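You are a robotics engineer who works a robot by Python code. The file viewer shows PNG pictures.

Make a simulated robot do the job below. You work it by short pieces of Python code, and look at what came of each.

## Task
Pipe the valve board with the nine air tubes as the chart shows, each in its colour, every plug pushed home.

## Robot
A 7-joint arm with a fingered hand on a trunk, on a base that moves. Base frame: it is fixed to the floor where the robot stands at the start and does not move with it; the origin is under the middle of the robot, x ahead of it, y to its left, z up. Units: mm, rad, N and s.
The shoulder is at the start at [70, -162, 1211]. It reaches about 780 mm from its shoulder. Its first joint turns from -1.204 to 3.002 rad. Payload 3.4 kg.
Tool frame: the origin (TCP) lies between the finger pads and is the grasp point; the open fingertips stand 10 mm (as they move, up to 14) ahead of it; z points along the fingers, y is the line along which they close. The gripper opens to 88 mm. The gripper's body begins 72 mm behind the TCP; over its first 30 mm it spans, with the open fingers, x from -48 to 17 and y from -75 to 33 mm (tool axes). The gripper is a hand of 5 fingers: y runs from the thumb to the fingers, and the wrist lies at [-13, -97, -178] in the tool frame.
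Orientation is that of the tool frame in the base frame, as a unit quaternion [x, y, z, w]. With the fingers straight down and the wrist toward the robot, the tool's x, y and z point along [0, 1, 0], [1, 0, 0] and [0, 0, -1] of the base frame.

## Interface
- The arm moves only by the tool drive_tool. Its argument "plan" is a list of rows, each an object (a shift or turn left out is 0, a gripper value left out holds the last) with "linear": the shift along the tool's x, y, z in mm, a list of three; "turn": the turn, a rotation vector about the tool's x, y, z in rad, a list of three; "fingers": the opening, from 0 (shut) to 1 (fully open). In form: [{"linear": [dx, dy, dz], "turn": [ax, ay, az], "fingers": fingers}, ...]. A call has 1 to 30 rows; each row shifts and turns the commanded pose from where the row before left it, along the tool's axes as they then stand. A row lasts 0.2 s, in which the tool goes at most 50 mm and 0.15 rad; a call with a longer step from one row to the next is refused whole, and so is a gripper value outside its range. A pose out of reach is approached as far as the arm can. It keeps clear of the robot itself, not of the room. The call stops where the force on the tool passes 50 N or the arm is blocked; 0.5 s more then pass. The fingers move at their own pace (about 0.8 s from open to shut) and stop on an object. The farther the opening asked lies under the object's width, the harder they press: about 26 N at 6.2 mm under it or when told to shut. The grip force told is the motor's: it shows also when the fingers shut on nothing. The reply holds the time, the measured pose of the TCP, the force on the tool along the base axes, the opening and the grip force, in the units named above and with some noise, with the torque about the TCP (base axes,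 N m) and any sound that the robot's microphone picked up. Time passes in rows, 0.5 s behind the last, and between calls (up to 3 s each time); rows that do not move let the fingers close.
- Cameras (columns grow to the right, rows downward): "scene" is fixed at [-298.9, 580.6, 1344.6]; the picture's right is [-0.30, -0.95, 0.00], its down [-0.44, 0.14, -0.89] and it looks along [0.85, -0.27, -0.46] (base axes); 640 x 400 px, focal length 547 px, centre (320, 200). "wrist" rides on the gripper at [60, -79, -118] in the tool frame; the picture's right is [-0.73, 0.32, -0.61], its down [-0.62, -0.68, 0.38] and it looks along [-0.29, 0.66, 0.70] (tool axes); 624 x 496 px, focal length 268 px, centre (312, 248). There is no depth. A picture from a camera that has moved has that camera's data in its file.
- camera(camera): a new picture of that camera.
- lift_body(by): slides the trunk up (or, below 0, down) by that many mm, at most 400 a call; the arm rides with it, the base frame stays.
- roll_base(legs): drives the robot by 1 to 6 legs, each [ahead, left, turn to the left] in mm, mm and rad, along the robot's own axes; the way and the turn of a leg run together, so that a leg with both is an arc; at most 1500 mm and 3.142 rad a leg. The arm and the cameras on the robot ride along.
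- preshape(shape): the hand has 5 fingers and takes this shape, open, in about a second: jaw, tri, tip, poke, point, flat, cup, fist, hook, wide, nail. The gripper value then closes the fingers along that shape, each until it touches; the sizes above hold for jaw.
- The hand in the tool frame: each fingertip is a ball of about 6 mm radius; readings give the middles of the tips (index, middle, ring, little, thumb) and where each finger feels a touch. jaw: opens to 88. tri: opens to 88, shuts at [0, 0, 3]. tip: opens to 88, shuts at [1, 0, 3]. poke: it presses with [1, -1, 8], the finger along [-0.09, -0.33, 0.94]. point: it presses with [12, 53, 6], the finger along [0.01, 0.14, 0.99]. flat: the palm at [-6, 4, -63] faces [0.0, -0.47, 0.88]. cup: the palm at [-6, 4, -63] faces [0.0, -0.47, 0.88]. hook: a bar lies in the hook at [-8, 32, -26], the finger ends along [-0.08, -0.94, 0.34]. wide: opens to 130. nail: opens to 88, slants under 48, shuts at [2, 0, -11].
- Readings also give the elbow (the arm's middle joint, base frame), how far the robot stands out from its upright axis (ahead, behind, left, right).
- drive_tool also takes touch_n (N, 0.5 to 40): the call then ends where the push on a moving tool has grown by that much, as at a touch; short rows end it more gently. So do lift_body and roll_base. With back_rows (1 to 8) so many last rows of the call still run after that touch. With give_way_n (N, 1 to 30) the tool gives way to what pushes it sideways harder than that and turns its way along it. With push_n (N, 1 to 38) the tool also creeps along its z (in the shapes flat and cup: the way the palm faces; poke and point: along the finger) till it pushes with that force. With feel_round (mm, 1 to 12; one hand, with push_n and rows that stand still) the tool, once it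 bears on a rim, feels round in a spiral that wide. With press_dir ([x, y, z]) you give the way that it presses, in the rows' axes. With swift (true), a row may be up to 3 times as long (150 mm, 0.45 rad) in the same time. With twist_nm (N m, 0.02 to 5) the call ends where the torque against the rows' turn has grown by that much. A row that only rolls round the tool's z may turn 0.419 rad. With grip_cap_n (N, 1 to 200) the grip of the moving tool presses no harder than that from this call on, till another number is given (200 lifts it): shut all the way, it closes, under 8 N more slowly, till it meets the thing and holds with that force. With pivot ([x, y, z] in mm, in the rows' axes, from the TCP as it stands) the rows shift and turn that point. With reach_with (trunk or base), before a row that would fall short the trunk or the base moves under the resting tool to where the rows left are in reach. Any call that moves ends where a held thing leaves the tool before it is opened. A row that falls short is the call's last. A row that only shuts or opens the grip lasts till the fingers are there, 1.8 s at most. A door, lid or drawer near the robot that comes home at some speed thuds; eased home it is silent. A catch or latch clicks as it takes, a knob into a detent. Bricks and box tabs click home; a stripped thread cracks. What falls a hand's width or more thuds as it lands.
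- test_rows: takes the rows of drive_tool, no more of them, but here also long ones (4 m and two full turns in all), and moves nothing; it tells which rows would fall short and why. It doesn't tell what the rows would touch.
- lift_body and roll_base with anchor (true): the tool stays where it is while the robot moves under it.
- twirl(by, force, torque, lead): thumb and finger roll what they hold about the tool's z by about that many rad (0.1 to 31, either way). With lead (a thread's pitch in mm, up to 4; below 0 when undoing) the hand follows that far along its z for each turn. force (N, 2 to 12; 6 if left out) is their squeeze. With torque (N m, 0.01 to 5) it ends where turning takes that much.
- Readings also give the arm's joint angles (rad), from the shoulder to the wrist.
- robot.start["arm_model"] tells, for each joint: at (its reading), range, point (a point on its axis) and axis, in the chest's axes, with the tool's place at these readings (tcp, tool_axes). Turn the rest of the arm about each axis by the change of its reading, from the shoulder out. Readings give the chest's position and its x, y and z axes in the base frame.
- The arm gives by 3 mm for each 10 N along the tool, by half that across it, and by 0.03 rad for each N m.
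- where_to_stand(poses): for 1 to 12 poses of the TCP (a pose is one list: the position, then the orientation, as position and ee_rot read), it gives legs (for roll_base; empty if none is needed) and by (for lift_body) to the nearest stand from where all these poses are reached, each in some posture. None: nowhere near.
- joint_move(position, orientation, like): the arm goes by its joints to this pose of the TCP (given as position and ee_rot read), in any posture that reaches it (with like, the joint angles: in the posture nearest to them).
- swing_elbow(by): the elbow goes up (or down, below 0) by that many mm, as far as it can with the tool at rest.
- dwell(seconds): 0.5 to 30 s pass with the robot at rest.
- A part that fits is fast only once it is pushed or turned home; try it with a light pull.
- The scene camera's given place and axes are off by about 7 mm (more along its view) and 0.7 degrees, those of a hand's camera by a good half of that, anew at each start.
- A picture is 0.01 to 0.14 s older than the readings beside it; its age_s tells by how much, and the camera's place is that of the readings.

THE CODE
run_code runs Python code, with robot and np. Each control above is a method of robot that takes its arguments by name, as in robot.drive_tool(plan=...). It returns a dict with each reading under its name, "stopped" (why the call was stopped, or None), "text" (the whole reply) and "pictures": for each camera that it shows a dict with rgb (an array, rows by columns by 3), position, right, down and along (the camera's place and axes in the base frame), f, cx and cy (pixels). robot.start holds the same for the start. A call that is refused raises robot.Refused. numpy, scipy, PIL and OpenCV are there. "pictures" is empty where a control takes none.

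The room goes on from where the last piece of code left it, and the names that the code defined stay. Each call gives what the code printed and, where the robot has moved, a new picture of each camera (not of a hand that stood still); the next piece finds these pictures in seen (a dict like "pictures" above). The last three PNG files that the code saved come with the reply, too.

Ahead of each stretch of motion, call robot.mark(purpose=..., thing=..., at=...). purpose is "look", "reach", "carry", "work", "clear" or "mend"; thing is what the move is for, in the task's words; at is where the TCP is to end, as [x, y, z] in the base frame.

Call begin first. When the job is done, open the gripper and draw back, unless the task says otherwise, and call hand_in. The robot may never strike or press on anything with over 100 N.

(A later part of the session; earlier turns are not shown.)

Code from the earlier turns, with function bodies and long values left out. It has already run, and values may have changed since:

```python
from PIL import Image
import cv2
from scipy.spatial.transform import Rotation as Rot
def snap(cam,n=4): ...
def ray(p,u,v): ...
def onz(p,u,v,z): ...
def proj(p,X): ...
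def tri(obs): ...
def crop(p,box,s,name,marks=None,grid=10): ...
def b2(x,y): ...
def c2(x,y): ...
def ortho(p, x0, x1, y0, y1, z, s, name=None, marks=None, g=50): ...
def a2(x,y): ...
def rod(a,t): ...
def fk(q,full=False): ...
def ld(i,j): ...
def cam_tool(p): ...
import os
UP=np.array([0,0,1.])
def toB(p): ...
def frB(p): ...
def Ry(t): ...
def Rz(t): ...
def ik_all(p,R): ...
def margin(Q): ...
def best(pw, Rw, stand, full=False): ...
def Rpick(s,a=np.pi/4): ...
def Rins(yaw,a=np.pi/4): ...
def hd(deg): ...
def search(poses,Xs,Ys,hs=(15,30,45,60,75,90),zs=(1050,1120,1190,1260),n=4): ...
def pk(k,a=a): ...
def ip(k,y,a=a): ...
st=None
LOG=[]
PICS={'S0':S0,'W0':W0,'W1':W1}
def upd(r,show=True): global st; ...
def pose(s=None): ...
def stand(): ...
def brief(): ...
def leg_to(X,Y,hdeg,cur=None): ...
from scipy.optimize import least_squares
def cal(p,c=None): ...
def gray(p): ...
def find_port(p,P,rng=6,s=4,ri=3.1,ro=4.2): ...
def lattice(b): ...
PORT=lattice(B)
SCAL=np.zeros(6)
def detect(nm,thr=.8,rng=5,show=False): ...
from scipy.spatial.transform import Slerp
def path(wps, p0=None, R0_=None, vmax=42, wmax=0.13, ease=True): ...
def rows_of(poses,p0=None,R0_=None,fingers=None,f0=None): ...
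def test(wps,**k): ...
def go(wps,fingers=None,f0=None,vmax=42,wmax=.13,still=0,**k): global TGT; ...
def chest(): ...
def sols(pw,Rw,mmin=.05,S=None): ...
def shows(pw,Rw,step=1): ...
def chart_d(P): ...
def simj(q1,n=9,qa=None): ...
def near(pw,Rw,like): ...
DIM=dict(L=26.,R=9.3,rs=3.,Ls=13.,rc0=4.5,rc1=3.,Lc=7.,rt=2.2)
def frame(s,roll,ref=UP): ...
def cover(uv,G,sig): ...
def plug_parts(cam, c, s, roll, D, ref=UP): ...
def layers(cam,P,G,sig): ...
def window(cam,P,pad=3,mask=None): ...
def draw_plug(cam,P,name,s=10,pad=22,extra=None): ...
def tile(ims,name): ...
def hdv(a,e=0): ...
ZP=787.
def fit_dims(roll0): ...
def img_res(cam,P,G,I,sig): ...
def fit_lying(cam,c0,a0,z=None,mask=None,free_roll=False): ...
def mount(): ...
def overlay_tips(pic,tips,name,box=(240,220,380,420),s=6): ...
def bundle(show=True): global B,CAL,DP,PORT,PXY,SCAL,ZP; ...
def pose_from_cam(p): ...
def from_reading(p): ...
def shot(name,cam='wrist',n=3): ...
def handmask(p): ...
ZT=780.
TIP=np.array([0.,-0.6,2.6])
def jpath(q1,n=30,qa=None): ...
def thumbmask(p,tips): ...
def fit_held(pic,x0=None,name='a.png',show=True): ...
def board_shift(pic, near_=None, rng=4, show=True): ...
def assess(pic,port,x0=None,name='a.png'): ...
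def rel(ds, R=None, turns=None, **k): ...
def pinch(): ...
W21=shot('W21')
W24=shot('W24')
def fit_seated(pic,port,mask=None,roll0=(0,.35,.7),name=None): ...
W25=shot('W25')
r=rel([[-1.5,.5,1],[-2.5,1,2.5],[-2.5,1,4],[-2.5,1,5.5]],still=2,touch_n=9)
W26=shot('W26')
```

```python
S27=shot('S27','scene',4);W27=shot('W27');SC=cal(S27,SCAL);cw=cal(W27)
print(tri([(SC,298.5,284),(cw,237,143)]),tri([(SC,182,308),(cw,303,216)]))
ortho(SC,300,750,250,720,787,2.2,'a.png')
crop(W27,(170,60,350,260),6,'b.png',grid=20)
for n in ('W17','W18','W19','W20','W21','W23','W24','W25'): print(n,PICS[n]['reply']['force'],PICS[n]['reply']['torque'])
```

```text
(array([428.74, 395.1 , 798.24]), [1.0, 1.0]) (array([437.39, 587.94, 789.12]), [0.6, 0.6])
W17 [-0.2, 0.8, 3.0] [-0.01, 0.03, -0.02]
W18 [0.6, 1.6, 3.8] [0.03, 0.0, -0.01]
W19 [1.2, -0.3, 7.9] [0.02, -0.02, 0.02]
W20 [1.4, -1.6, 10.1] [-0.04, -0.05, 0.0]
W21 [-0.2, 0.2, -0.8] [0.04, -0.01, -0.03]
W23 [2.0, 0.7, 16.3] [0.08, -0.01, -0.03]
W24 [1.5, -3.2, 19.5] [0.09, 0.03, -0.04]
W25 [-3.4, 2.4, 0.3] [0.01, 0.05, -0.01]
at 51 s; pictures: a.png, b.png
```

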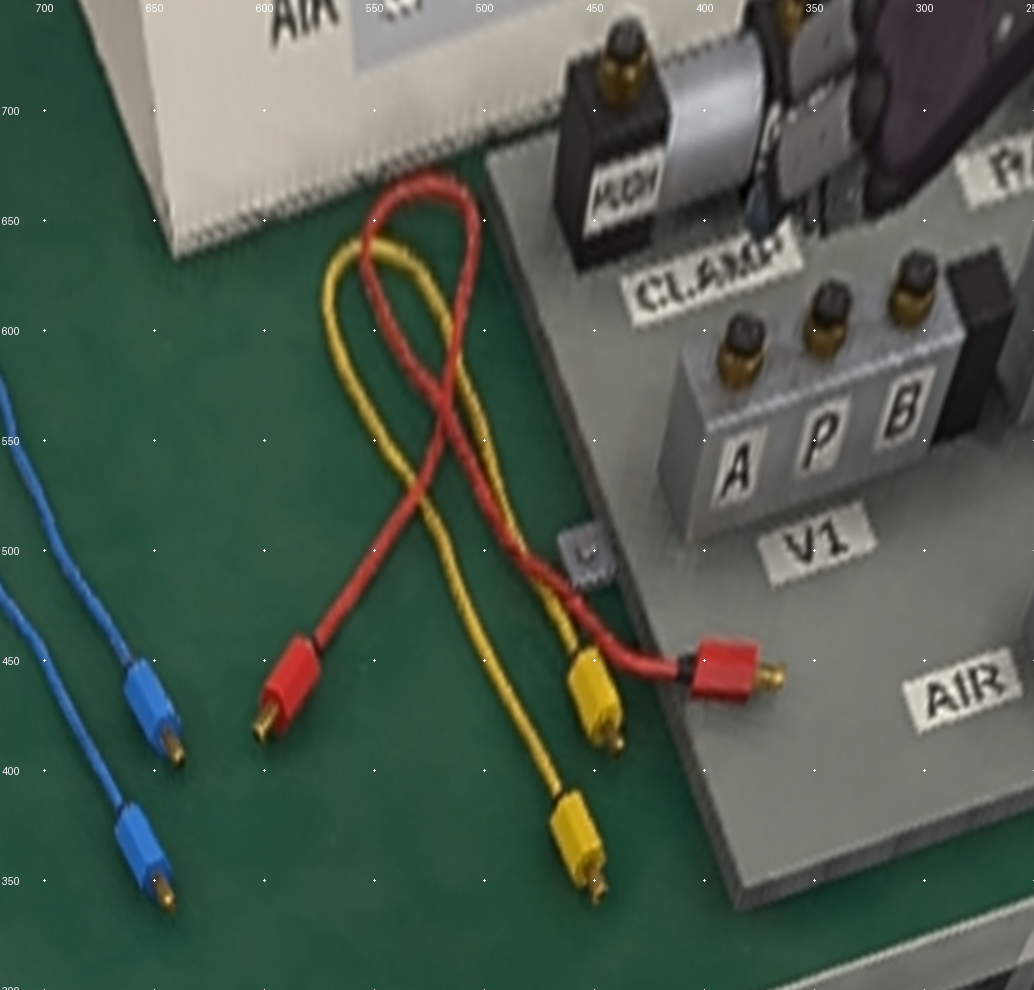

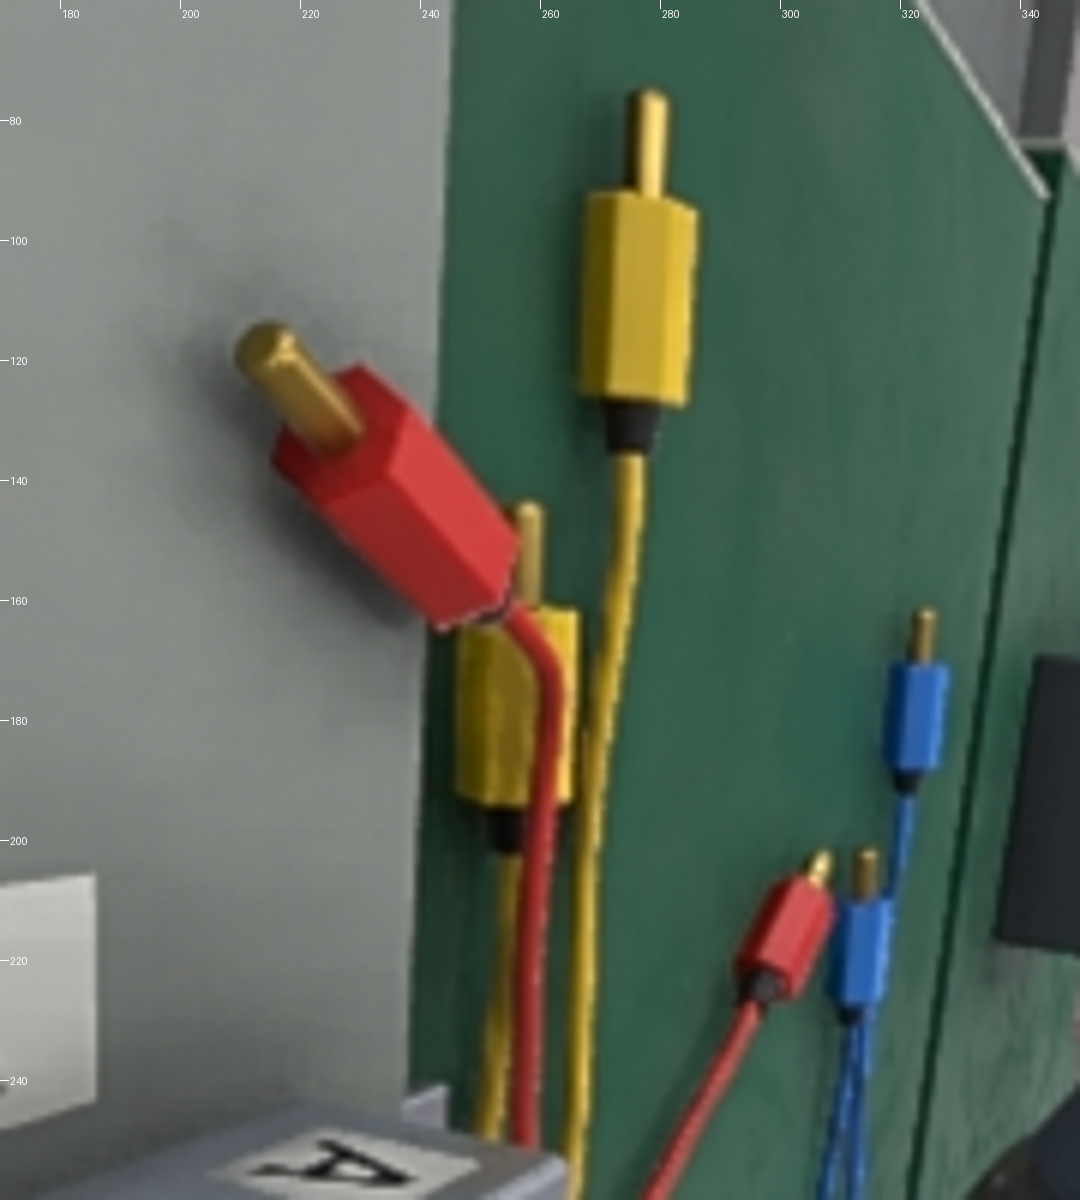

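```python
ZB=790.
def fit_free(cams,c0,a0,z,masks=None):
    x=np.array([c0[0],c0[1],a0,0.]);mk=lambda cam,x:plug_parts(cam,np.array([x[0],x[1],z]),hdv(x[2]),x[3],DIM)
    for sig,pad in((1.6,5),(.65,2.5)):
        ws=[window(cam,mk(cam,x),pad,None if masks is None else masks[i]) for i,cam in enumerate(cams)]
        f=lambda x:np.concatenate([img_res(cam,mk(cam,x),G,I,sig) for cam,(G,I) in zip(cams,ws)]+[[x[3]*1000]])
        x=least_squares(f,x,loss='soft_l1',f_scale=8,x_scale=[1,1,.05,.1],max_nfev=15,ftol=1e-4).x
    return np.array([x[0],x[1],z]),x[2],[mk(cam,x) for cam in cams]
cc,an,Ps=fit_free([SC,cw],[429,395],np.radians(-95),ZB+7);print(cc,np.degrees(an))
tile([draw_plug(SC,Ps[0],None),draw_plug(cw,Ps[1],None)],'a.png')
c2_,an2,P,e=fit_lying(SC,[437,588],np.radians(150),787);print(c2_,np.degrees(an2))
s=hdv(an);Rp=Rpick(s,np.radians(42));g=np.array([cc[0],cc[1],ZB+8.3])-Rp@TIP
shows(g,Rp)
hov=g+[0,0,26]-s*12-Rp[:,1]*3
p,R=pose();Rm=Slerp([0,1],Rot.from_matrix([R,Rp]))(.5).as_matrix()
w=[(p+[0,0,25],R),((p+hov)/2+[0,0,50],Rm),(hov+[0,0,20],Rp),(hov,Rp)]
test(w+[(g,Rp)])
```

```text
[428.66 395.53 797.  ] -95.1256226101622
[438.86 588.4  787.  ] 146.33299387786823
   [ 1.36  0.61 -2.42  1.43  2.45 -1.19 -1.55] [ 651.  164. 1143.] 0.14
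   [ 1.29  0.67 -2.28  1.43  2.33 -1.26 -1.48] [ 648.  147. 1130.] 0.16
   [ 1.2   0.72 -2.12  1.43  2.22 -1.33 -1.42] [ 643.  132. 1116.] 0.09
   [ 1.39 -0.26  2.5   1.43 -2.23 -1.32 -2.64] [ 550.  372. 1144.] 0.06
   [ 1.36  0.61 -2.42  1.43 -0.69  1.19  1.59] [ 651.  164. 1143.] 0.14
   [ 1.29  0.67 -2.28  1.43 -0.81  1.26  1.66] [ 648.  147. 1130.] 0.16
   [ 1.2   0.72 -2.12  1.43 -0.92  1.33  1.72] [ 643.  132. 1116.] 0.09
   [ 1.39 -0.26  2.5   1.43  0.91  1.32  0.5 ] [ 550.  372. 1144.] 0.06
16 every row is in reach
fingertips at the last pose, as now bent (base frame): [[443.0, 397.0, 807.0], [431.0, 436.0, 832.0], [436.0, 450.0, 827.0], [438.0, 460.0, 823.0], [419.0, 405.0, 802.0]]
at 51 s; pictures: scene, wrist, a.png
```

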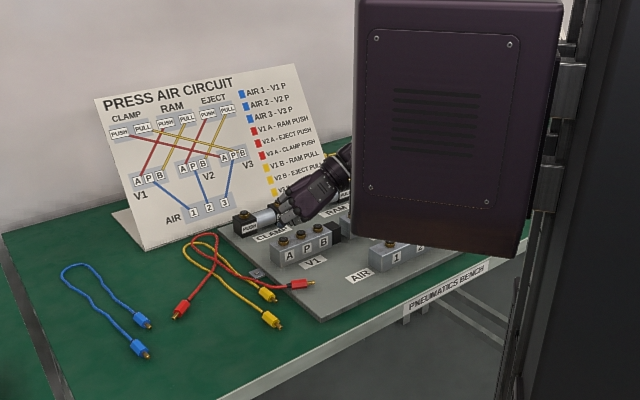

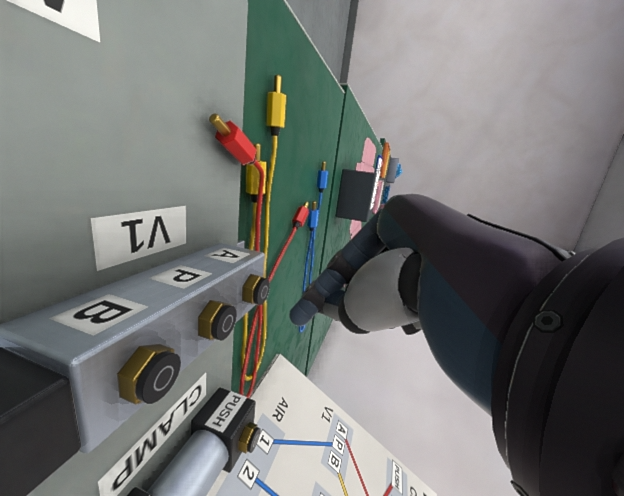

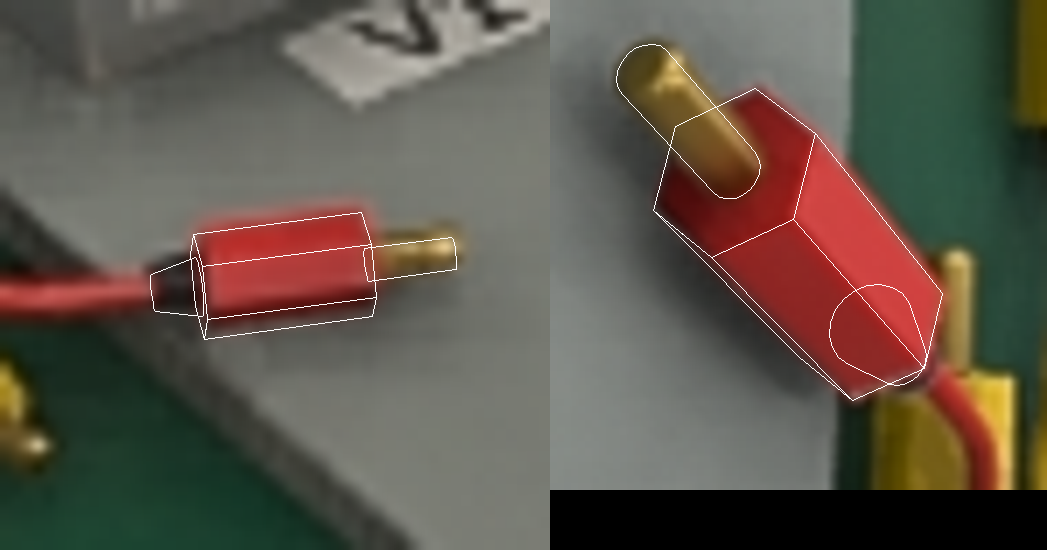

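```python
def comp(m,seed):
    n,l=cv2.connectedComponents(m.astype(np.uint8));return l==l[seed[1],seed[0]]
MOPEN=comp(handmask(PICS['W10']),(380,300))&comp(handmask(PICS['W11']),(380,300));MOPEN[:235]=False
robot.mark(purpose='mend',thing='fallen plug of the red air tube',at=g.round().tolist())
r=go(w,fingers=.4,still=1,grip_cap_n=10);print(st['fingertips'])
W28=shot('W28');cw=cal(W28);c1,an1,P,e=fit_lying(cw,cc,an,ZB+7,MOPEN);print(c1,np.degrees(an1),e)
print(tri([(cw,*proj(cw,c1)),(cal(W27),*proj(cal(W27),cc))]))
draw_plug(cw,P,'a.png',pad=60)
```

```text
t 54.6 stop None p [431.9 409.  825.8] F [0.5, 0.0, 0.1] open 36.0 grip 0.1 q [ 1.34  0.72 -2.2   1.51 -0.84  1.33  1.76] marg 0.08
  err [-0.4  0.  -0.4] [-1.  1. -0.]
[[-0.5, 22.1, 2.7], [-7.4, -2.9, -40.3], [-21.3, -6.2, -47.2], [-30.2, -6.9, -52.9], [-0.1, -24.2, 2.6]]
[425.97 393.14 797.  ] -95.43762353367842 10.90614886069369
(array([428.33, 393.77, 798.78]), [1.2, 1.2])
at 55 s; pictures: scene, wrist, a.png
```

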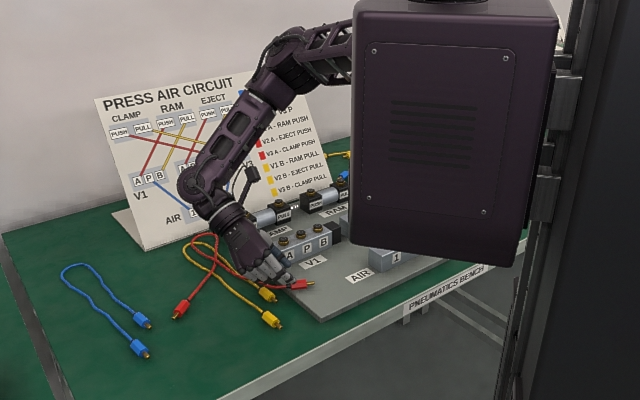

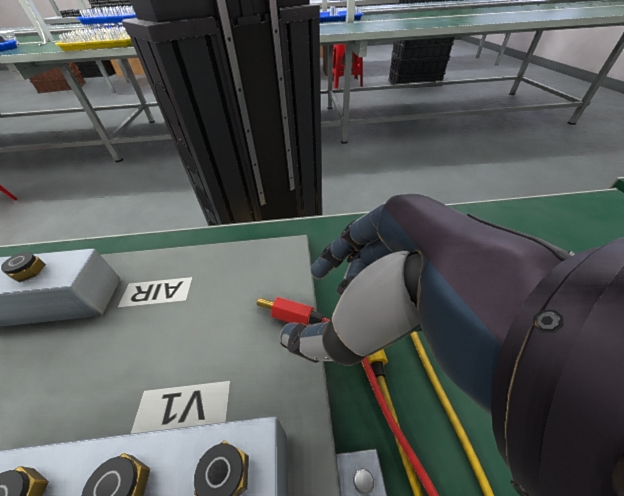

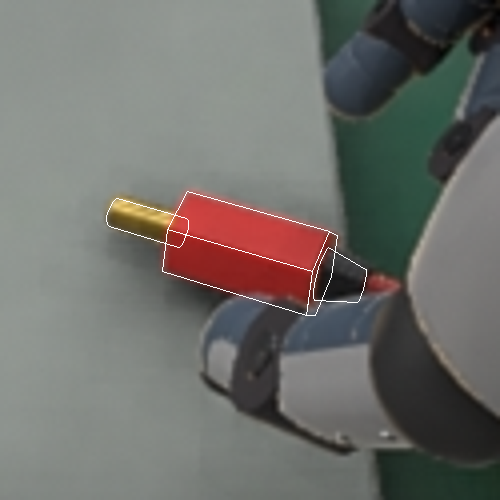

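```python
ZB=792.
c1,an1,P,e=fit_lying(cw,c1,an1,ZB+7,MOPEN);print(c1)
def grasp(cc,an,zs,a=42,along=0,cap=10):
    s=hdv(an);Rp=Rpick(s,np.radians(a));g=np.array([cc[0],cc[1],zs+8.2])+s*along-Rp@TIP
    r=go([(g+[0,0,9]-s*2,Rp),(g,Rp)],vmax=12,touch_n=3);print('  touch',st.get('touch'))
    r=upd(robot.drive_tool(plan=[{'fingers':0.0}]+[{'linear':[0,0,0]}]*2,grip_cap_n=cap));print('  ',st['fingertips'][0],st['fingertips'][4],st.get('touch'))
    return r
r=grasp(c1,an1,ZB)
W29=shot('W29',n=1)
robot.mark(purpose='carry',thing='red air tube plug to V1 A',at=(PORT['V1A']+[0,0,20]).round().tolist())
r=rel([[0,0,z] for z in(2,6,13,22)]);print(st.get('touch'))
W30=shot('W30',n=2)
crop(W29,(250,260,360,360),7,'a.png',grid=20);crop(W30,(250,260,360,360),7,'b.png',grid=20)
tile([Image.open('a.png').copy(),Image.open('b.png').copy()],'a.png');os.remove('b.png')
```

```text
[426.69 393.73 799.  ]
t 56.3 stop None p [426.7 397.8 801.6] F [0.3, -0.2, 0.8] open 36.0 grip 0.1 q [ 1.29  0.71 -2.21  1.49 -0.86  1.29  1.73] marg 0.13
  err [ 0.4  2.3 -0.5] [-1.  1.  6.]
  touch None
t 58.8 stop None p [426.3 398.  801.7] F [0.1, 0.5, 1.7] open 12.6 grip 9.4 q [ 1.29  0.71 -2.21  1.49 -0.86  1.29  1.73] marg 0.13
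   [1.5, 11.8, 3.7] [0.9, -9.9, 2.7] [[-0.4, 8.8, 4.2], None, None, None, [-1.7, -5.5, 4.4]]
t 60.0 stop None p [424.5 396.1 826. ] F [-0.5, -0.4, 0.0] open 11.5 grip 9.7 q [ 1.34  0.75 -2.21  1.57 -0.86  1.3   1.78] marg 0.12
  moved [-1.8 -1.9 24.3] asked [ 0  0 22] None [1.5, 11.8, 3.7] [0.0, -9.8, 1.7]
[[0.2, 8.9, 4.9], None, None, None, [-0.8, -6.1, 4.5]]
at 60 s; pictures: scene, wrist, a.png
```

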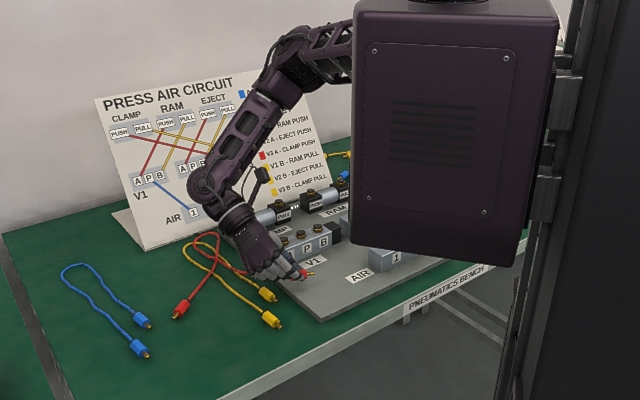

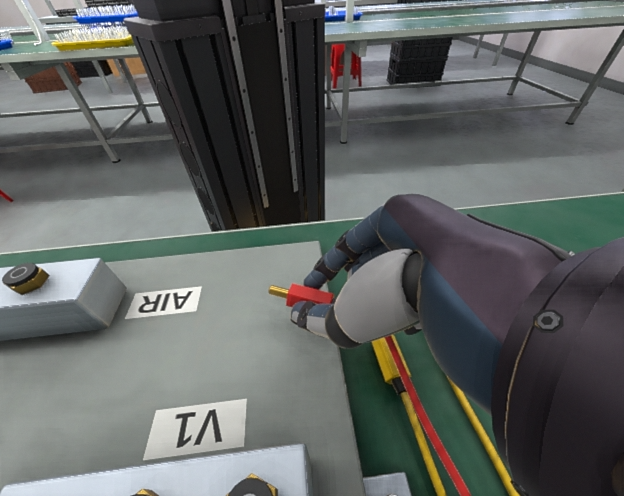

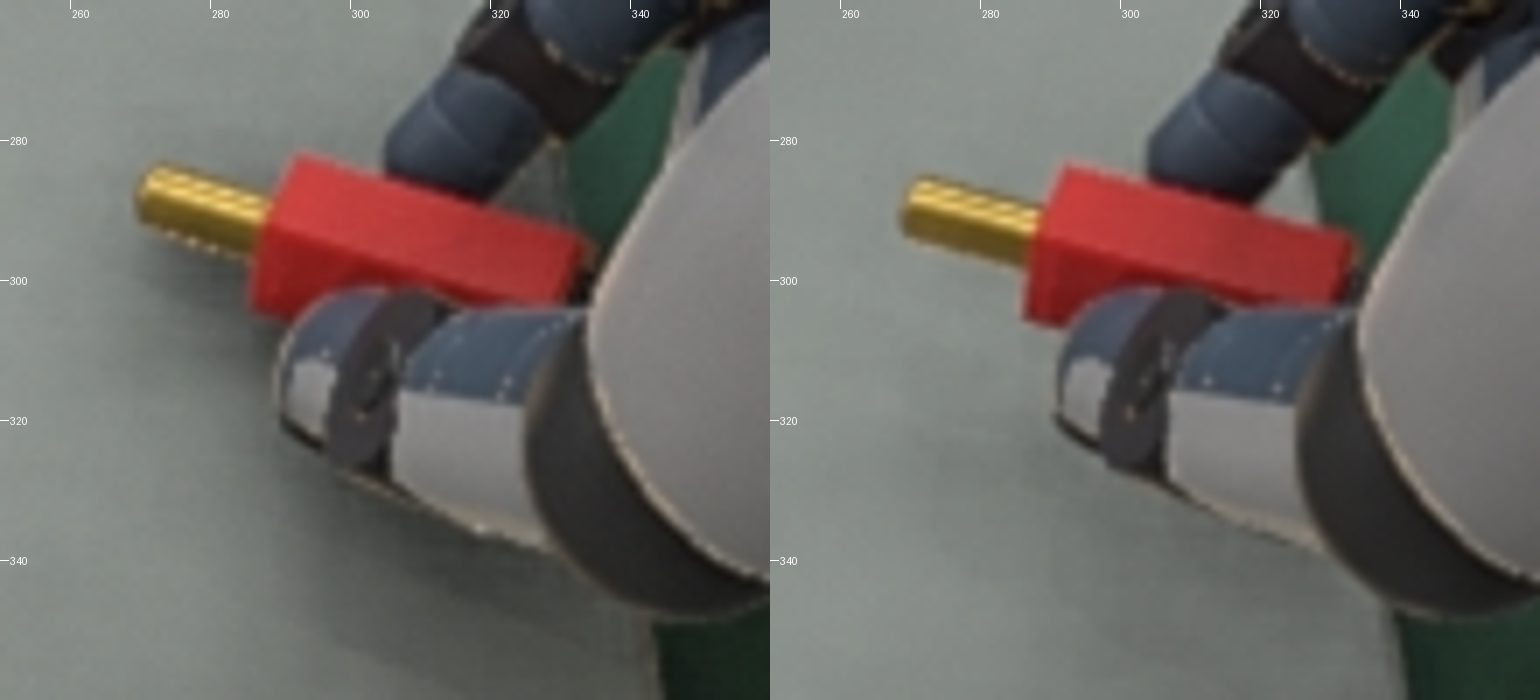

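```python
def slerp(Ra,Rb,t): return Slerp([0,1],Rot.from_matrix([Ra,Rb]))(t).as_matrix()
def hover_pose(port,yaw,a=42,h=42):
    Ri=Rins(np.radians(yaw),np.radians(a));t=np.array(st['fingertips']);mid=(t[0]+t[4])/2
    return PORT[port]+[0,0,h]-Ri@mid,Ri
ph,Ri=hover_pose('V1A',120,40);p,R=pose()
w=[(p*.85+ph*.15+[0,0,35],slerp(R,Ri,.2)),(p*.35+ph*.65+[0,0,40],slerp(R,Ri,.65)),(ph+[0,0,16],Ri),(ph,Ri)]
rr=test(w+[(ph-[0,0,30],Ri)])
if 'every row' in rr['text']:
    r=go(w,still=2);print(st['fingertips'],st.get('touch'))
    W31=shot('W31');H=assess(W31,'V1A');S31=shot('S31','scene',6);SC=cal(S31,SCAL)
    crop(S31,(265,210,305,250),14,'b.png',marks=proj(SC,np.array([H['tip'],H['P']])),grid=10)
```

```text
16 every row is in reach
fingertips at the last pose, as now bent (base frame): [[509.0, 407.0, 848.0], [498.0, 372.0, 888.0], [502.0, 374.0, 902.0], [505.0, 375.0, 912.0], [526.0, 393.0, 850.0]]
t 63.9 stop stopped in row 15: the held thing left the tool; the commanded pose is now the measured one p [513.3 398.1 895.6] F [-0.3, 0.6, -0.1] open 0.2 grip 7.8 q [ 1.17  1.75 -2.05  2.3  -1.71 -0.05  1.61] marg 0.22
  err [-3.4  0.7 13.9] [-86.  27.  28.]
[[1.1, 6.4, 3.7], [-7.4, -2.2, -40.2], [-21.3, -6.4, -47.6], [-30.0, -8.0, -52.3], [-0.2, -4.6, 3.2]] None
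held c [-1.91  0.2   6.48] a 38.3 side 3.3 roll 28.0 mid [0.45 0.9  3.45] cost [np.float64(21.5), np.float64(24.0), np.float64(24.3), np.float64(24.5), np.float64(27.1), np.float64(27.2)]
board shift [-1.93  0.53 -0.94] [('V1A', 0.91), ('V1P', 0.91), ('V1B', 0.89), ('CLpush', 0.83)] res 1.7
tip-port (bench) [-0.01  1.18 29.59] axis [-0.11 -0.04 -0.99] tilt 6.6
at 64 s; pictures: scene, wrist, a.png, b.png
```

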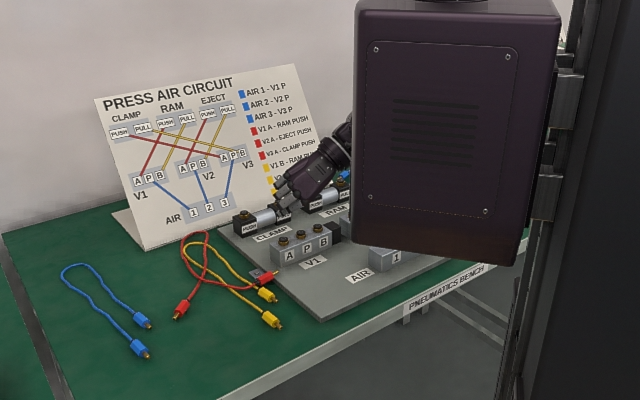

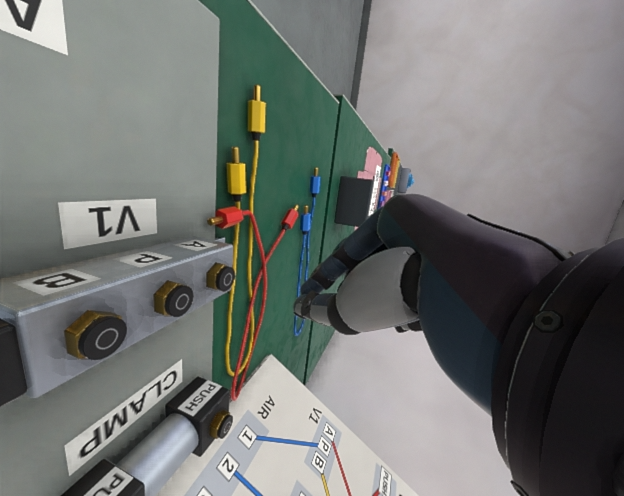

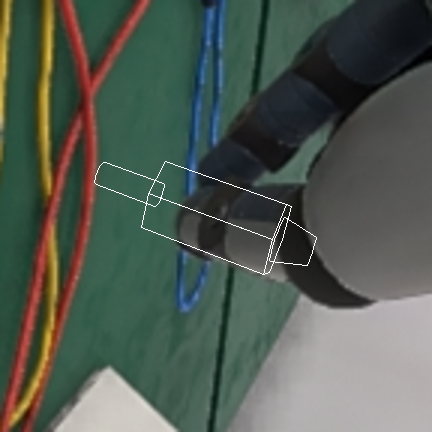

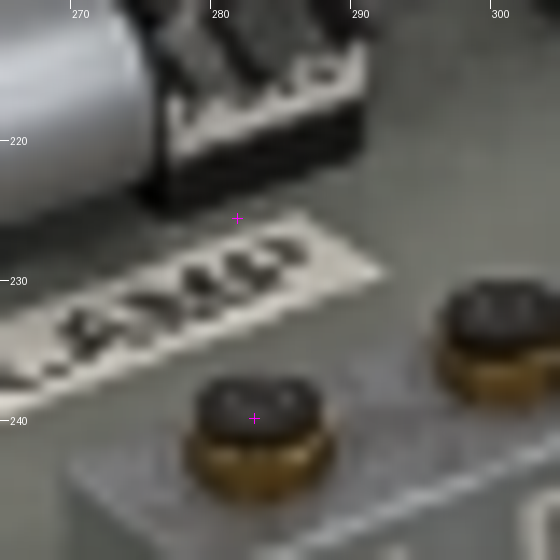

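```python
S32=shot('S32','scene',4);W32=shot('W32');SC=cal(S32,SCAL);cw=cal(W32)
crop(S32,(160,220,320,335),8,'a.png',grid=10)
crop(W32,(190,130,330,270),8,'b.png',grid=10)
for l in LOG[-8:]: print(l['time'],l['opening'],l['grip_force'],l.get('touch'))
```

```text
46.2 4.2 24.3 [[1.5, 4.1, 2.6], None, None, None, [-5.3, -9.3, 2.0]]
47.7 4.2 16.0 [[0.9, 5.2, 3.6], None, None, None, [-1.9, -9.0, 1.4]]
49.6 0.0 16.2 None
54.6 36.0 0.1 None
56.3 36.0 0.1 None
58.8 12.6 9.4 [[-0.4, 8.8, 4.2], None, None, None, [-1.7, -5.5, 4.4]]
60.0 11.5 9.7 [[0.2, 8.9, 4.9], None, None, None, [-0.8, -6.1, 4.5]]
63.9 0.2 7.8 None
at 64 s; pictures: a.png, b.png
```

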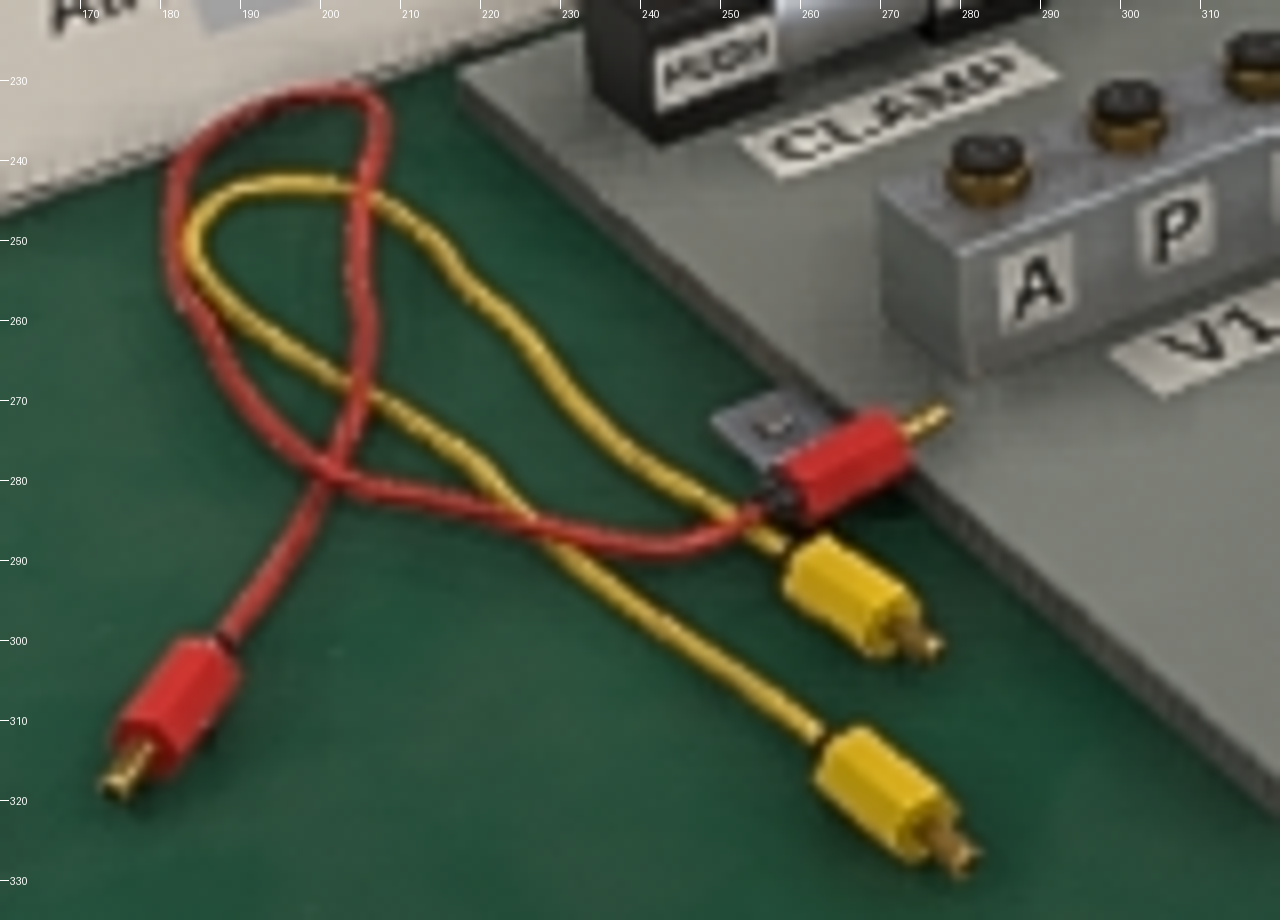

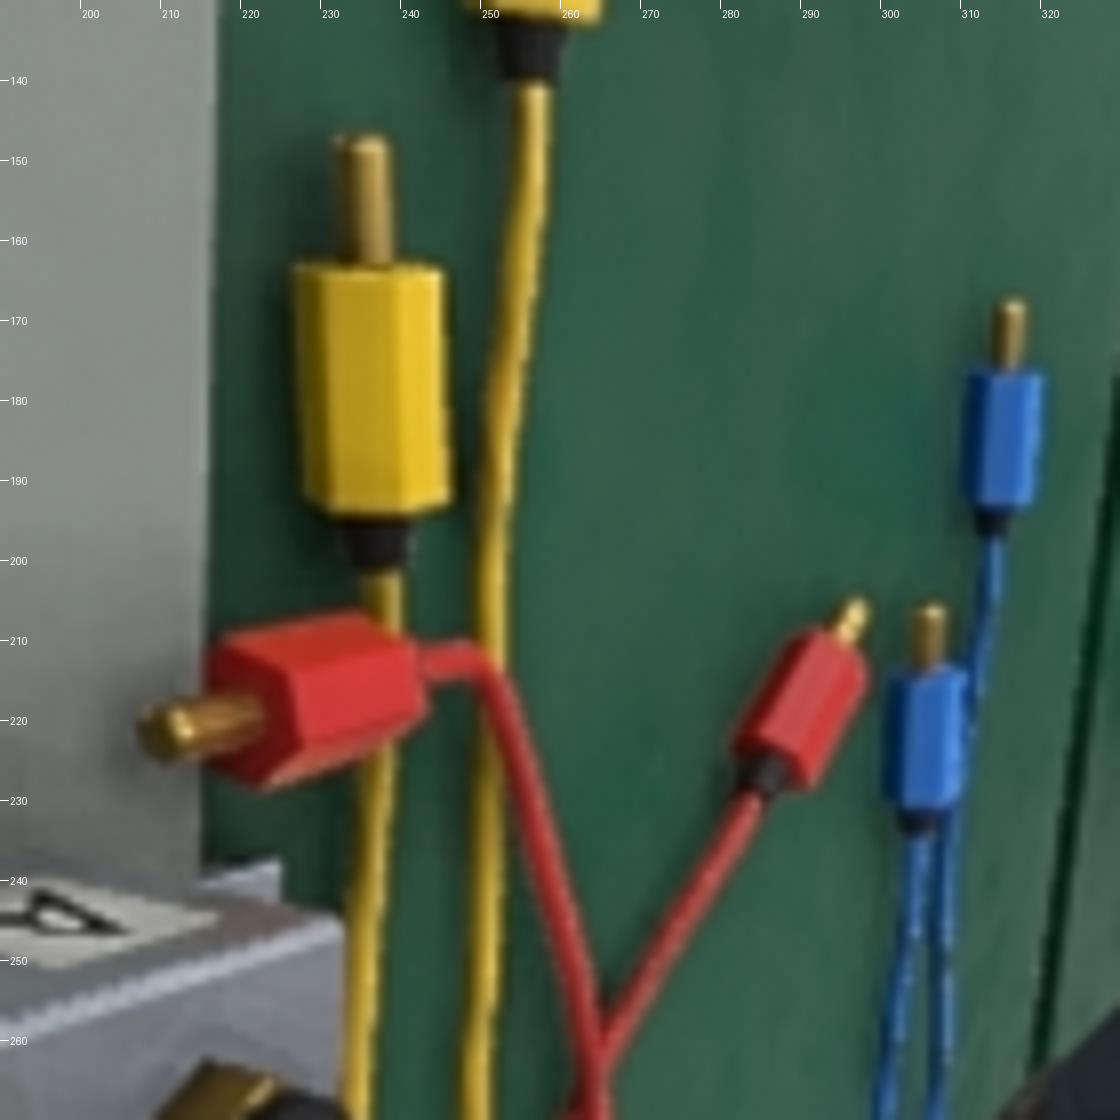

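```python
def fit6(cams,c0,a0,e0=0,rolls=(0,.35,.7),masks=None,zfix=None):
    mk=lambda cam,x:plug_parts(cam,x[:3],hdv(x[3],x[4]),x[5],DIM);out=[]
    for r0 in rolls:
        x=np.array([*c0,a0,e0,r0])
        for sig,pad in((1.5,4),(.65,2.)):
            ws=[window(cam,mk(cam,x),pad,None if masks is None else masks[i]) for i,cam in enumerate(cams)]
            f=lambda x:np.concatenate([img_res(cam,mk(cam,x),G,I,sig) for cam,(G,I) in zip(cams,ws)]+([np.full(25,(x[2]-zfix)*10)] if zfix else []))
            o=least_squares(f,x,loss='soft_l1',f_scale=8,x_scale=[1,1,1,.05,.05,.1],max_nfev=12,ftol=1e-4);x=o.x
        out.append((o.cost/len(o.fun),x))
    x=min(out,key=lambda t:t[0])[1];return x,[mk(cam,x) for cam in cams]
A_,_=tri([(SC,278,271.3),(cw,211,221.5)]);M_,e=tri([(SC,265.5,278.3),(cw,230,217)]);d=A_-M_;print(A_,M_,e)
x,Ps=fit6([SC,cw],M_,np.arctan2(d[1],d[0]),np.arcsin(d[2]/np.linalg.norm(d)));print(x[:3],toB(x[:3]),np.degrees(x[3:]))
tile([draw_plug(SC,Ps[0],None),draw_plug(cw,Ps[1],None)],'a.png')
for aa in (42,35):
    print(aa);shows(x[:3],Rpick(hdv(x[3]),np.radians(aa)+x[4]))
c2_,an2,Ps=fit_free([SC,cw],[438.9,588.4],np.radians(146),787);print(c2_,np.degrees(an2));shows(c2_,Rpick(hdv(an2),np.radians(42)),3)
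```

```text
[478.37 419.05 796.7 ] [468.63 443.8  794.11] [0.3, 0.3]
[468.9  444.35 792.15] [590.79 261.31 792.15] [-68.11   4.5   14.16]
42
35
[437.53 586.47 787.  ] 149.88198435468667
   [ 1.28  0.82 -2.37  1.73 -1.05 -0.44 -2.9 ] [ 645.   98. 1126.] 0.1
   [ 0.58  0.96 -1.34  1.73  0.5  -0.18  1.4 ] [ 582.   23. 1046.] 0.78
   [ 0.2   0.82 -0.76  1.73  1.05 -0.42  0.61] [527.  13. 993.] 0.78
   [ 0.01  0.59 -0.36  1.73  1.07 -0.7   0.31] [469.  32. 947.] 0.71
   [-0.05  0.32 -0.05  1.73  0.99 -0.98  0.09] [416.  78. 915.] 0.44
   [-0.03  0.04  0.23  1.73  0.86 -1.23 -0.12] [377. 142. 901.] 0.18
   [ 1.18  0.88 -2.2   1.73  2.15  0.35  0.1 ] [ 637.   78. 1112.] 0.37
   [ 0.58  0.96 -1.34  1.73 -2.64  0.18 -1.74] [ 582.   23. 1046.] 0.22
   [ 0.2   0.82 -0.76  1.73 -2.1   0.42 -2.53] [527.  13. 993.] 0.47
   [ 0.01  0.59 -0.36  1.73 -2.07  0.7  -2.83] [469.  32. 947.] 0.17
at 64 s; pictures: a.png
```

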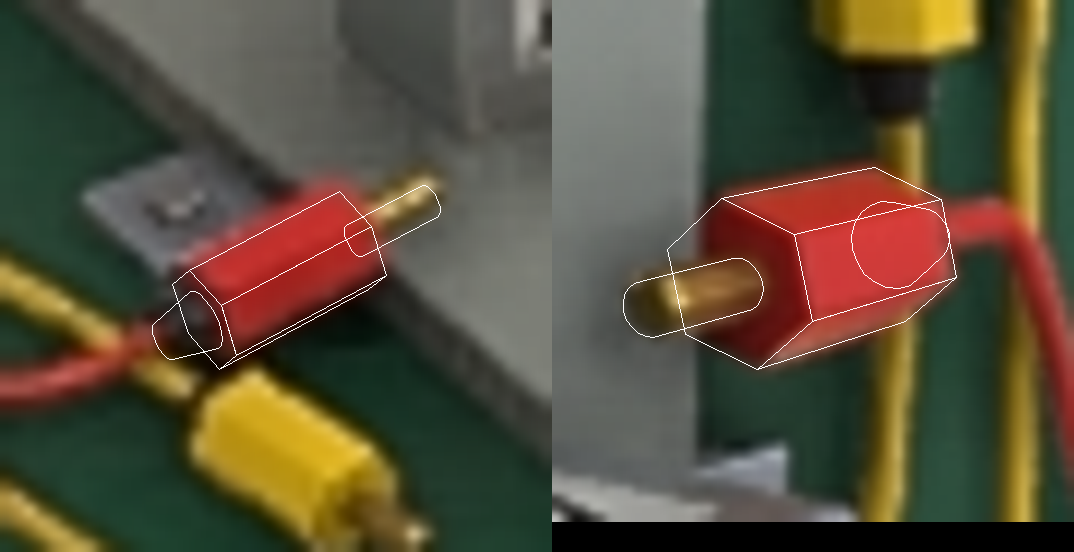

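```python
def pick_pose(cc,an,zs,a=42):
    s=hdv(an);Rp=Rpick(s,np.radians(a));g=np.array([cc[0],cc[1],zs+8.0])-Rp@TIP
    return g,Rp,g+[0,0,26]-s*12-Rp[:,1]*3
g,Rp,hov=pick_pose(c2_,an2,ZT);p,R=pose()
w=[(p*.6+hov*.4+[0,0,45],slerp(R,Rp,.4)),(hov+[0,0,25],slerp(R,Rp,.92)),(hov,Rp)]
rr=test(w+[(g,Rp)])
if 'every row' in rr['text']:
    robot.mark(purpose='reach',thing='other plug of the left red air tube',at=g.round().tolist())
    r=go(w,fingers=.36,still=1,grip_cap_n=5);print(st['fingertips'])
    W33=shot('W33');cw=cal(W33);c1,an1,P,e=fit_lying(cw,c2_,an2,ZP,MOPEN|handmask(cw));print(c1,np.degrees(an1),e)
    draw_plug(cw,P,'a.png',pad=60)
```

```text
18 every row is in reach
fingertips at the last pose, as now bent (base frame): [[439.0, 594.0, 788.0], [465.0, 568.0, 815.0], [477.0, 558.0, 811.0], [485.0, 552.0, 809.0], [435.0, 584.0, 788.0]]
t 68.0 stop None p [449.1 579.2 817.4] F [0.5, 0.3, 0.0] open 31.6 grip 0.1 q [ 0.28  0.94 -0.85  1.83  1.   -0.39  0.79] marg 0.68
  err [0.9 1.7 1.5] [-1.  7. -6.]
[[0.6, 21.8, 2.4], [-7.4, -2.2, -40.2], [-21.3, -6.4, -47.6], [-30.0, -8.0, -52.3], [-0.2, -23.1, 2.7]]
[438.98 588.54 787.46] 149.68458959026168 12.053017065389456
at 68 s; pictures: scene, wrist, a.png
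```

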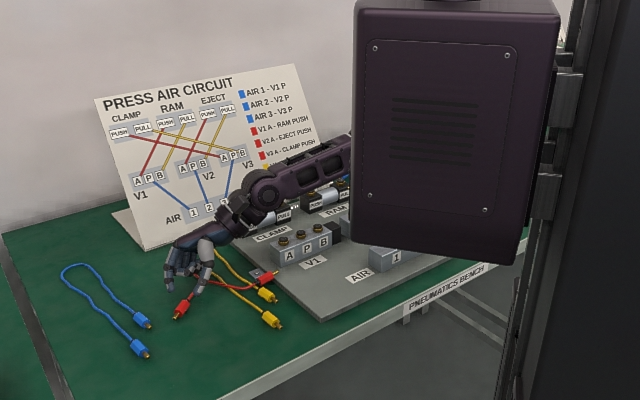

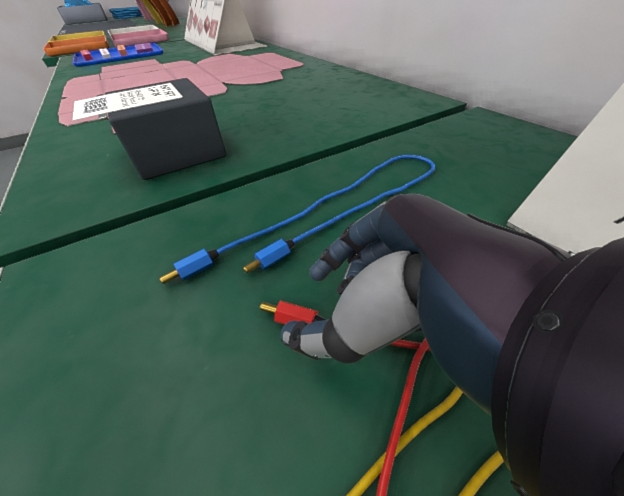

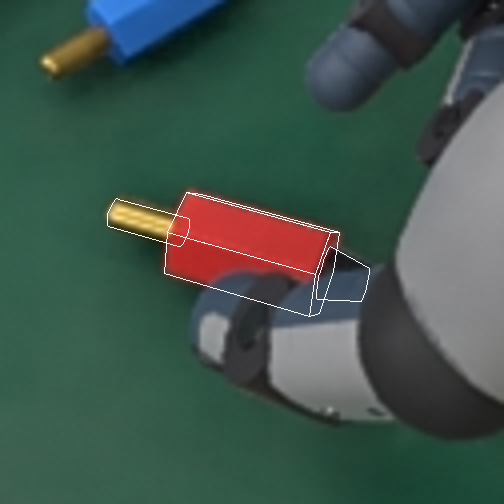

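```python
def normals():
    t=st.get('touch');f=np.array(st['fingertips']);p,R=pose()
    if not t: print('  no touch');return
    for i,n in((0,'index'),(4,'thumb')):
        if t[i] is not None:
            d=R@(np.array(t[i])-f[i]);print('  ',n,'centre',f[i],'z',round((p+R@f[i])[2],1),'touch-centre (tool)',np.array(t[i])-f[i],'elev',np.degrees(np.arcsin(d[2]/np.linalg.norm(d))).round())
    if any(x is not None for x in t[1:4]): print('   others',t[1:4])
def down_dir(): return (pose()[1].T@-UP).tolist()
Z0={'linear':[0,0,0]}
g,Rp,hov=pick_pose(c1,an1,ZT)
r=go([(g+[0,0,9]-hdv(an1)*2,Rp),(g+[0,0,2],Rp)],vmax=14)
r=upd(robot.drive_tool(plan=[Z0]*3,push_n=3,press_dir=down_dir()));normals()
r=upd(robot.drive_tool(plan=[{'fingers':0.},Z0],push_n=3,press_dir=down_dir(),grip_cap_n=5));normals()
W34=shot('W34',n=1)
robot.mark(purpose='carry',thing='red air tube plug to V1 A',at=(PORT['V1A']+[0,0,20]).round().tolist())
r=rel([[0,0,z] for z in(4,10,16)]);normals()
W35=shot('W35',n=2)
crop(W34,(250,260,360,360),7,'a.png',grid=20);crop(W35,(250,260,360,360),7,'b.png',grid=20)
tile([Image.open('a.png').copy(),Image.open('b.png').copy()],'a.png');os.remove('b.png')
```

```text
t 69.1 stop None p [439.5 587.7 790.4] F [0.1, 0.0, -0.9] open 31.6 grip 0.1 q [ 0.28  0.87 -0.89  1.75  0.99 -0.36  0.74] marg 0.77
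  err [-1.3 -0.5 -1.5] [-1.  2.  7.]
t 70.0 stop None p [438.6 587.  788.6] F [0.3, 0.4, 3.3] open 32.1 grip 0.0 q [ 0.28  0.87 -0.9   1.74  1.   -0.36  0.73] marg 0.77
   index centre [ 0.6 21.8  2.4] z 787.2 touch-centre (tool) [-5.1  1.4  7.4] elev -79.0
   thumb centre [  0.5 -22.9   3.1] z 786.7 touch-centre (tool) [-4.8 -1.2  7. ] elev -79.0
t 70.9 stop None p [438.7 587.2 788.8] F [-0.1, -0.3, 2.5] open 12.5 grip 0.0 q [ 0.28  0.87 -0.9   1.74  1.   -0.35  0.73] marg 0.77
   index centre [ 1.1 14.2  3.7] z 786.8 touch-centre (tool) [-4.3 -0.6  4.9] elev -85.0
   thumb centre [  0.9 -13.8   2.8] z 787.3 touch-centre (tool) [-4.1  0.1  7.1] elev -78.0
t 72.6 stop None p [439.  585.3 803.6] F [0.7, 0.1, -0.6] open 10.1 grip 3.2 q [ 0.27  0.89 -0.86  1.79  0.96 -0.4   0.78] marg 0.72
  moved [ 0.3 -1.9 14.8] asked [ 0  0 16] None [0.7, 11.8, 4.1] [-0.2, -11.9, 3.3]
   index centre [ 0.7 11.8  4.1] z 801.0 touch-centre (tool) [-0.3 -4.1 -0.2] elev -1.0
   thumb centre [ -0.2 -11.9   3.3] z 801.0 touch-centre (tool) [-0.4  4.1  1.2] elev -16.0
at 73 s; pictures: scene, wrist, a.png
```

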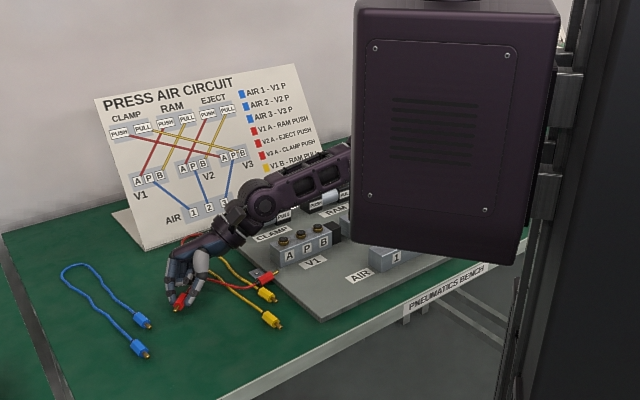

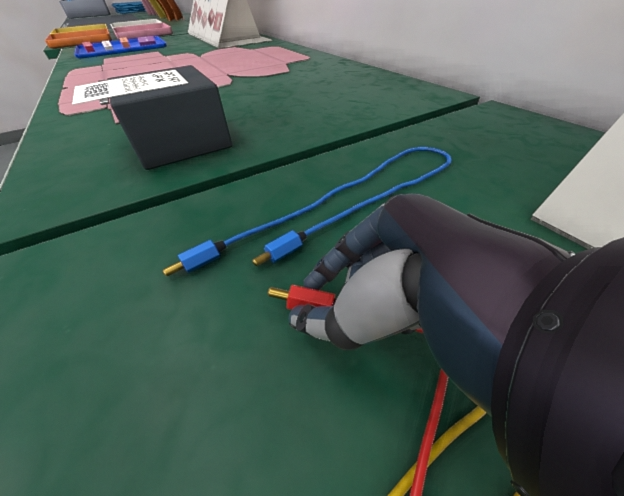

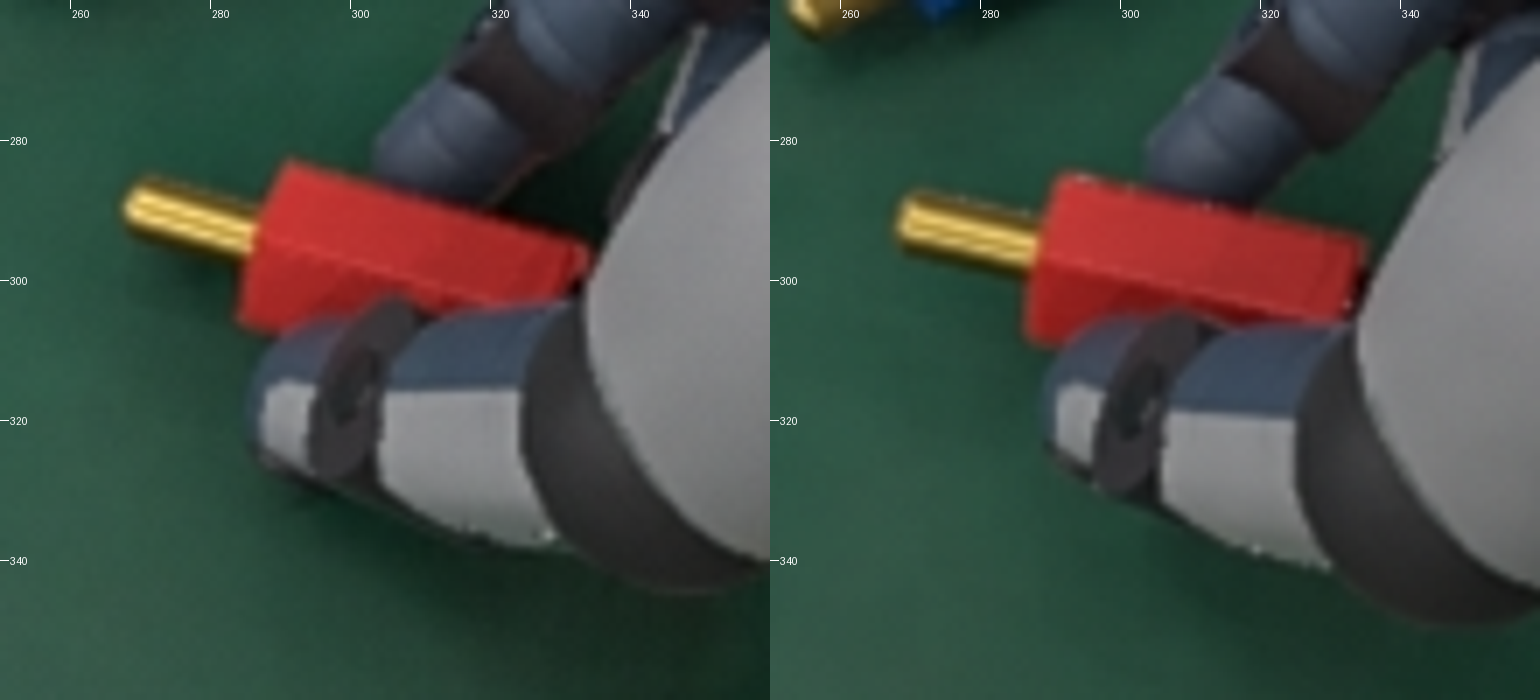

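```python
def carry_path(port,yaw,a=42,h=42,zc=None):
    ph,Ri=hover_pose(port,yaw,a,h);p,R=pose();zc=zc or ph[2]+22
    def at(t,z): q=p*(1-t)+ph*t;q[2]=z;return q
    return [(at(.12,p[2]+(zc-p[2])*.55),slerp(R,Ri,.15)),(at(.45,zc),slerp(R,Ri,.5)),(at(.97,ph[2]+16),Ri),(ph,Ri)],ph,Ri
for yaw in (110,120):
    w,ph,Ri=carry_path('V1A',yaw)
    rr=test(w+[(ph-[0,0,30],Ri)])
    if 'every row' in rr['text']: break
if 'every row' in rr['text']:
    r=go(w,still=2,vmax=36,wmax=.11,grip_cap_n=7);normals()
    W36=shot('W36');H=assess(W36,'V1A');S36=shot('S36','scene',6);SC=cal(S36,SCAL)
    crop(S36,(265,210,305,250),14,'b.png',marks=proj(SC,np.array([H['tip'],H['P']])),grid=10)
```

```text
17 every row is in reach
fingertips at the last pose, as now bent (base frame): [[509.0, 410.0, 849.0], [494.0, 378.0, 889.0], [499.0, 379.0, 903.0], [502.0, 381.0, 913.0], [524.0, 391.0, 851.0]]
t 77.9 stop None p [514.6 400.3 883.6] F [-0.7, -0.3, -0.2] open 10.4 grip 2.7 q [-0.18  1.67 -0.94  2.33 -1.13 -0.53  1.12] marg 0.18
  err [-0.3  2.7  1.5] [-1. -5. -2.]
   index centre [ 1.1 12.2  2.7] z 880.9 touch-centre (tool) [-1.3 -4.7  0.4] elev 8.0
   thumb centre [  1.8 -12.6   3. ] z 880.3 touch-centre (tool) [-1.2  4.6  1.3] elev 0.0
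held c [-1.69 -0.4   3.35] a 25.1 side 4.3 roll 25.0 mid [ 1.45 -0.2   2.85] cost [np.float64(33.7), np.float64(36.2), np.float64(36.2), np.float64(37.0), np.float64(40.5), np.float64(84.1)]
board shift [-1.14 -0.06  0.5 ] [('V1A', 0.88), ('V1P', 0.89), ('V1B', 0.85)] res 0.3
tip-port (bench) [-4.97  1.52 19.39] axis [-0.29 -0.03 -0.96] tilt 17.1
at 80 s; pictures: scene, wrist, a.png, b.png
```

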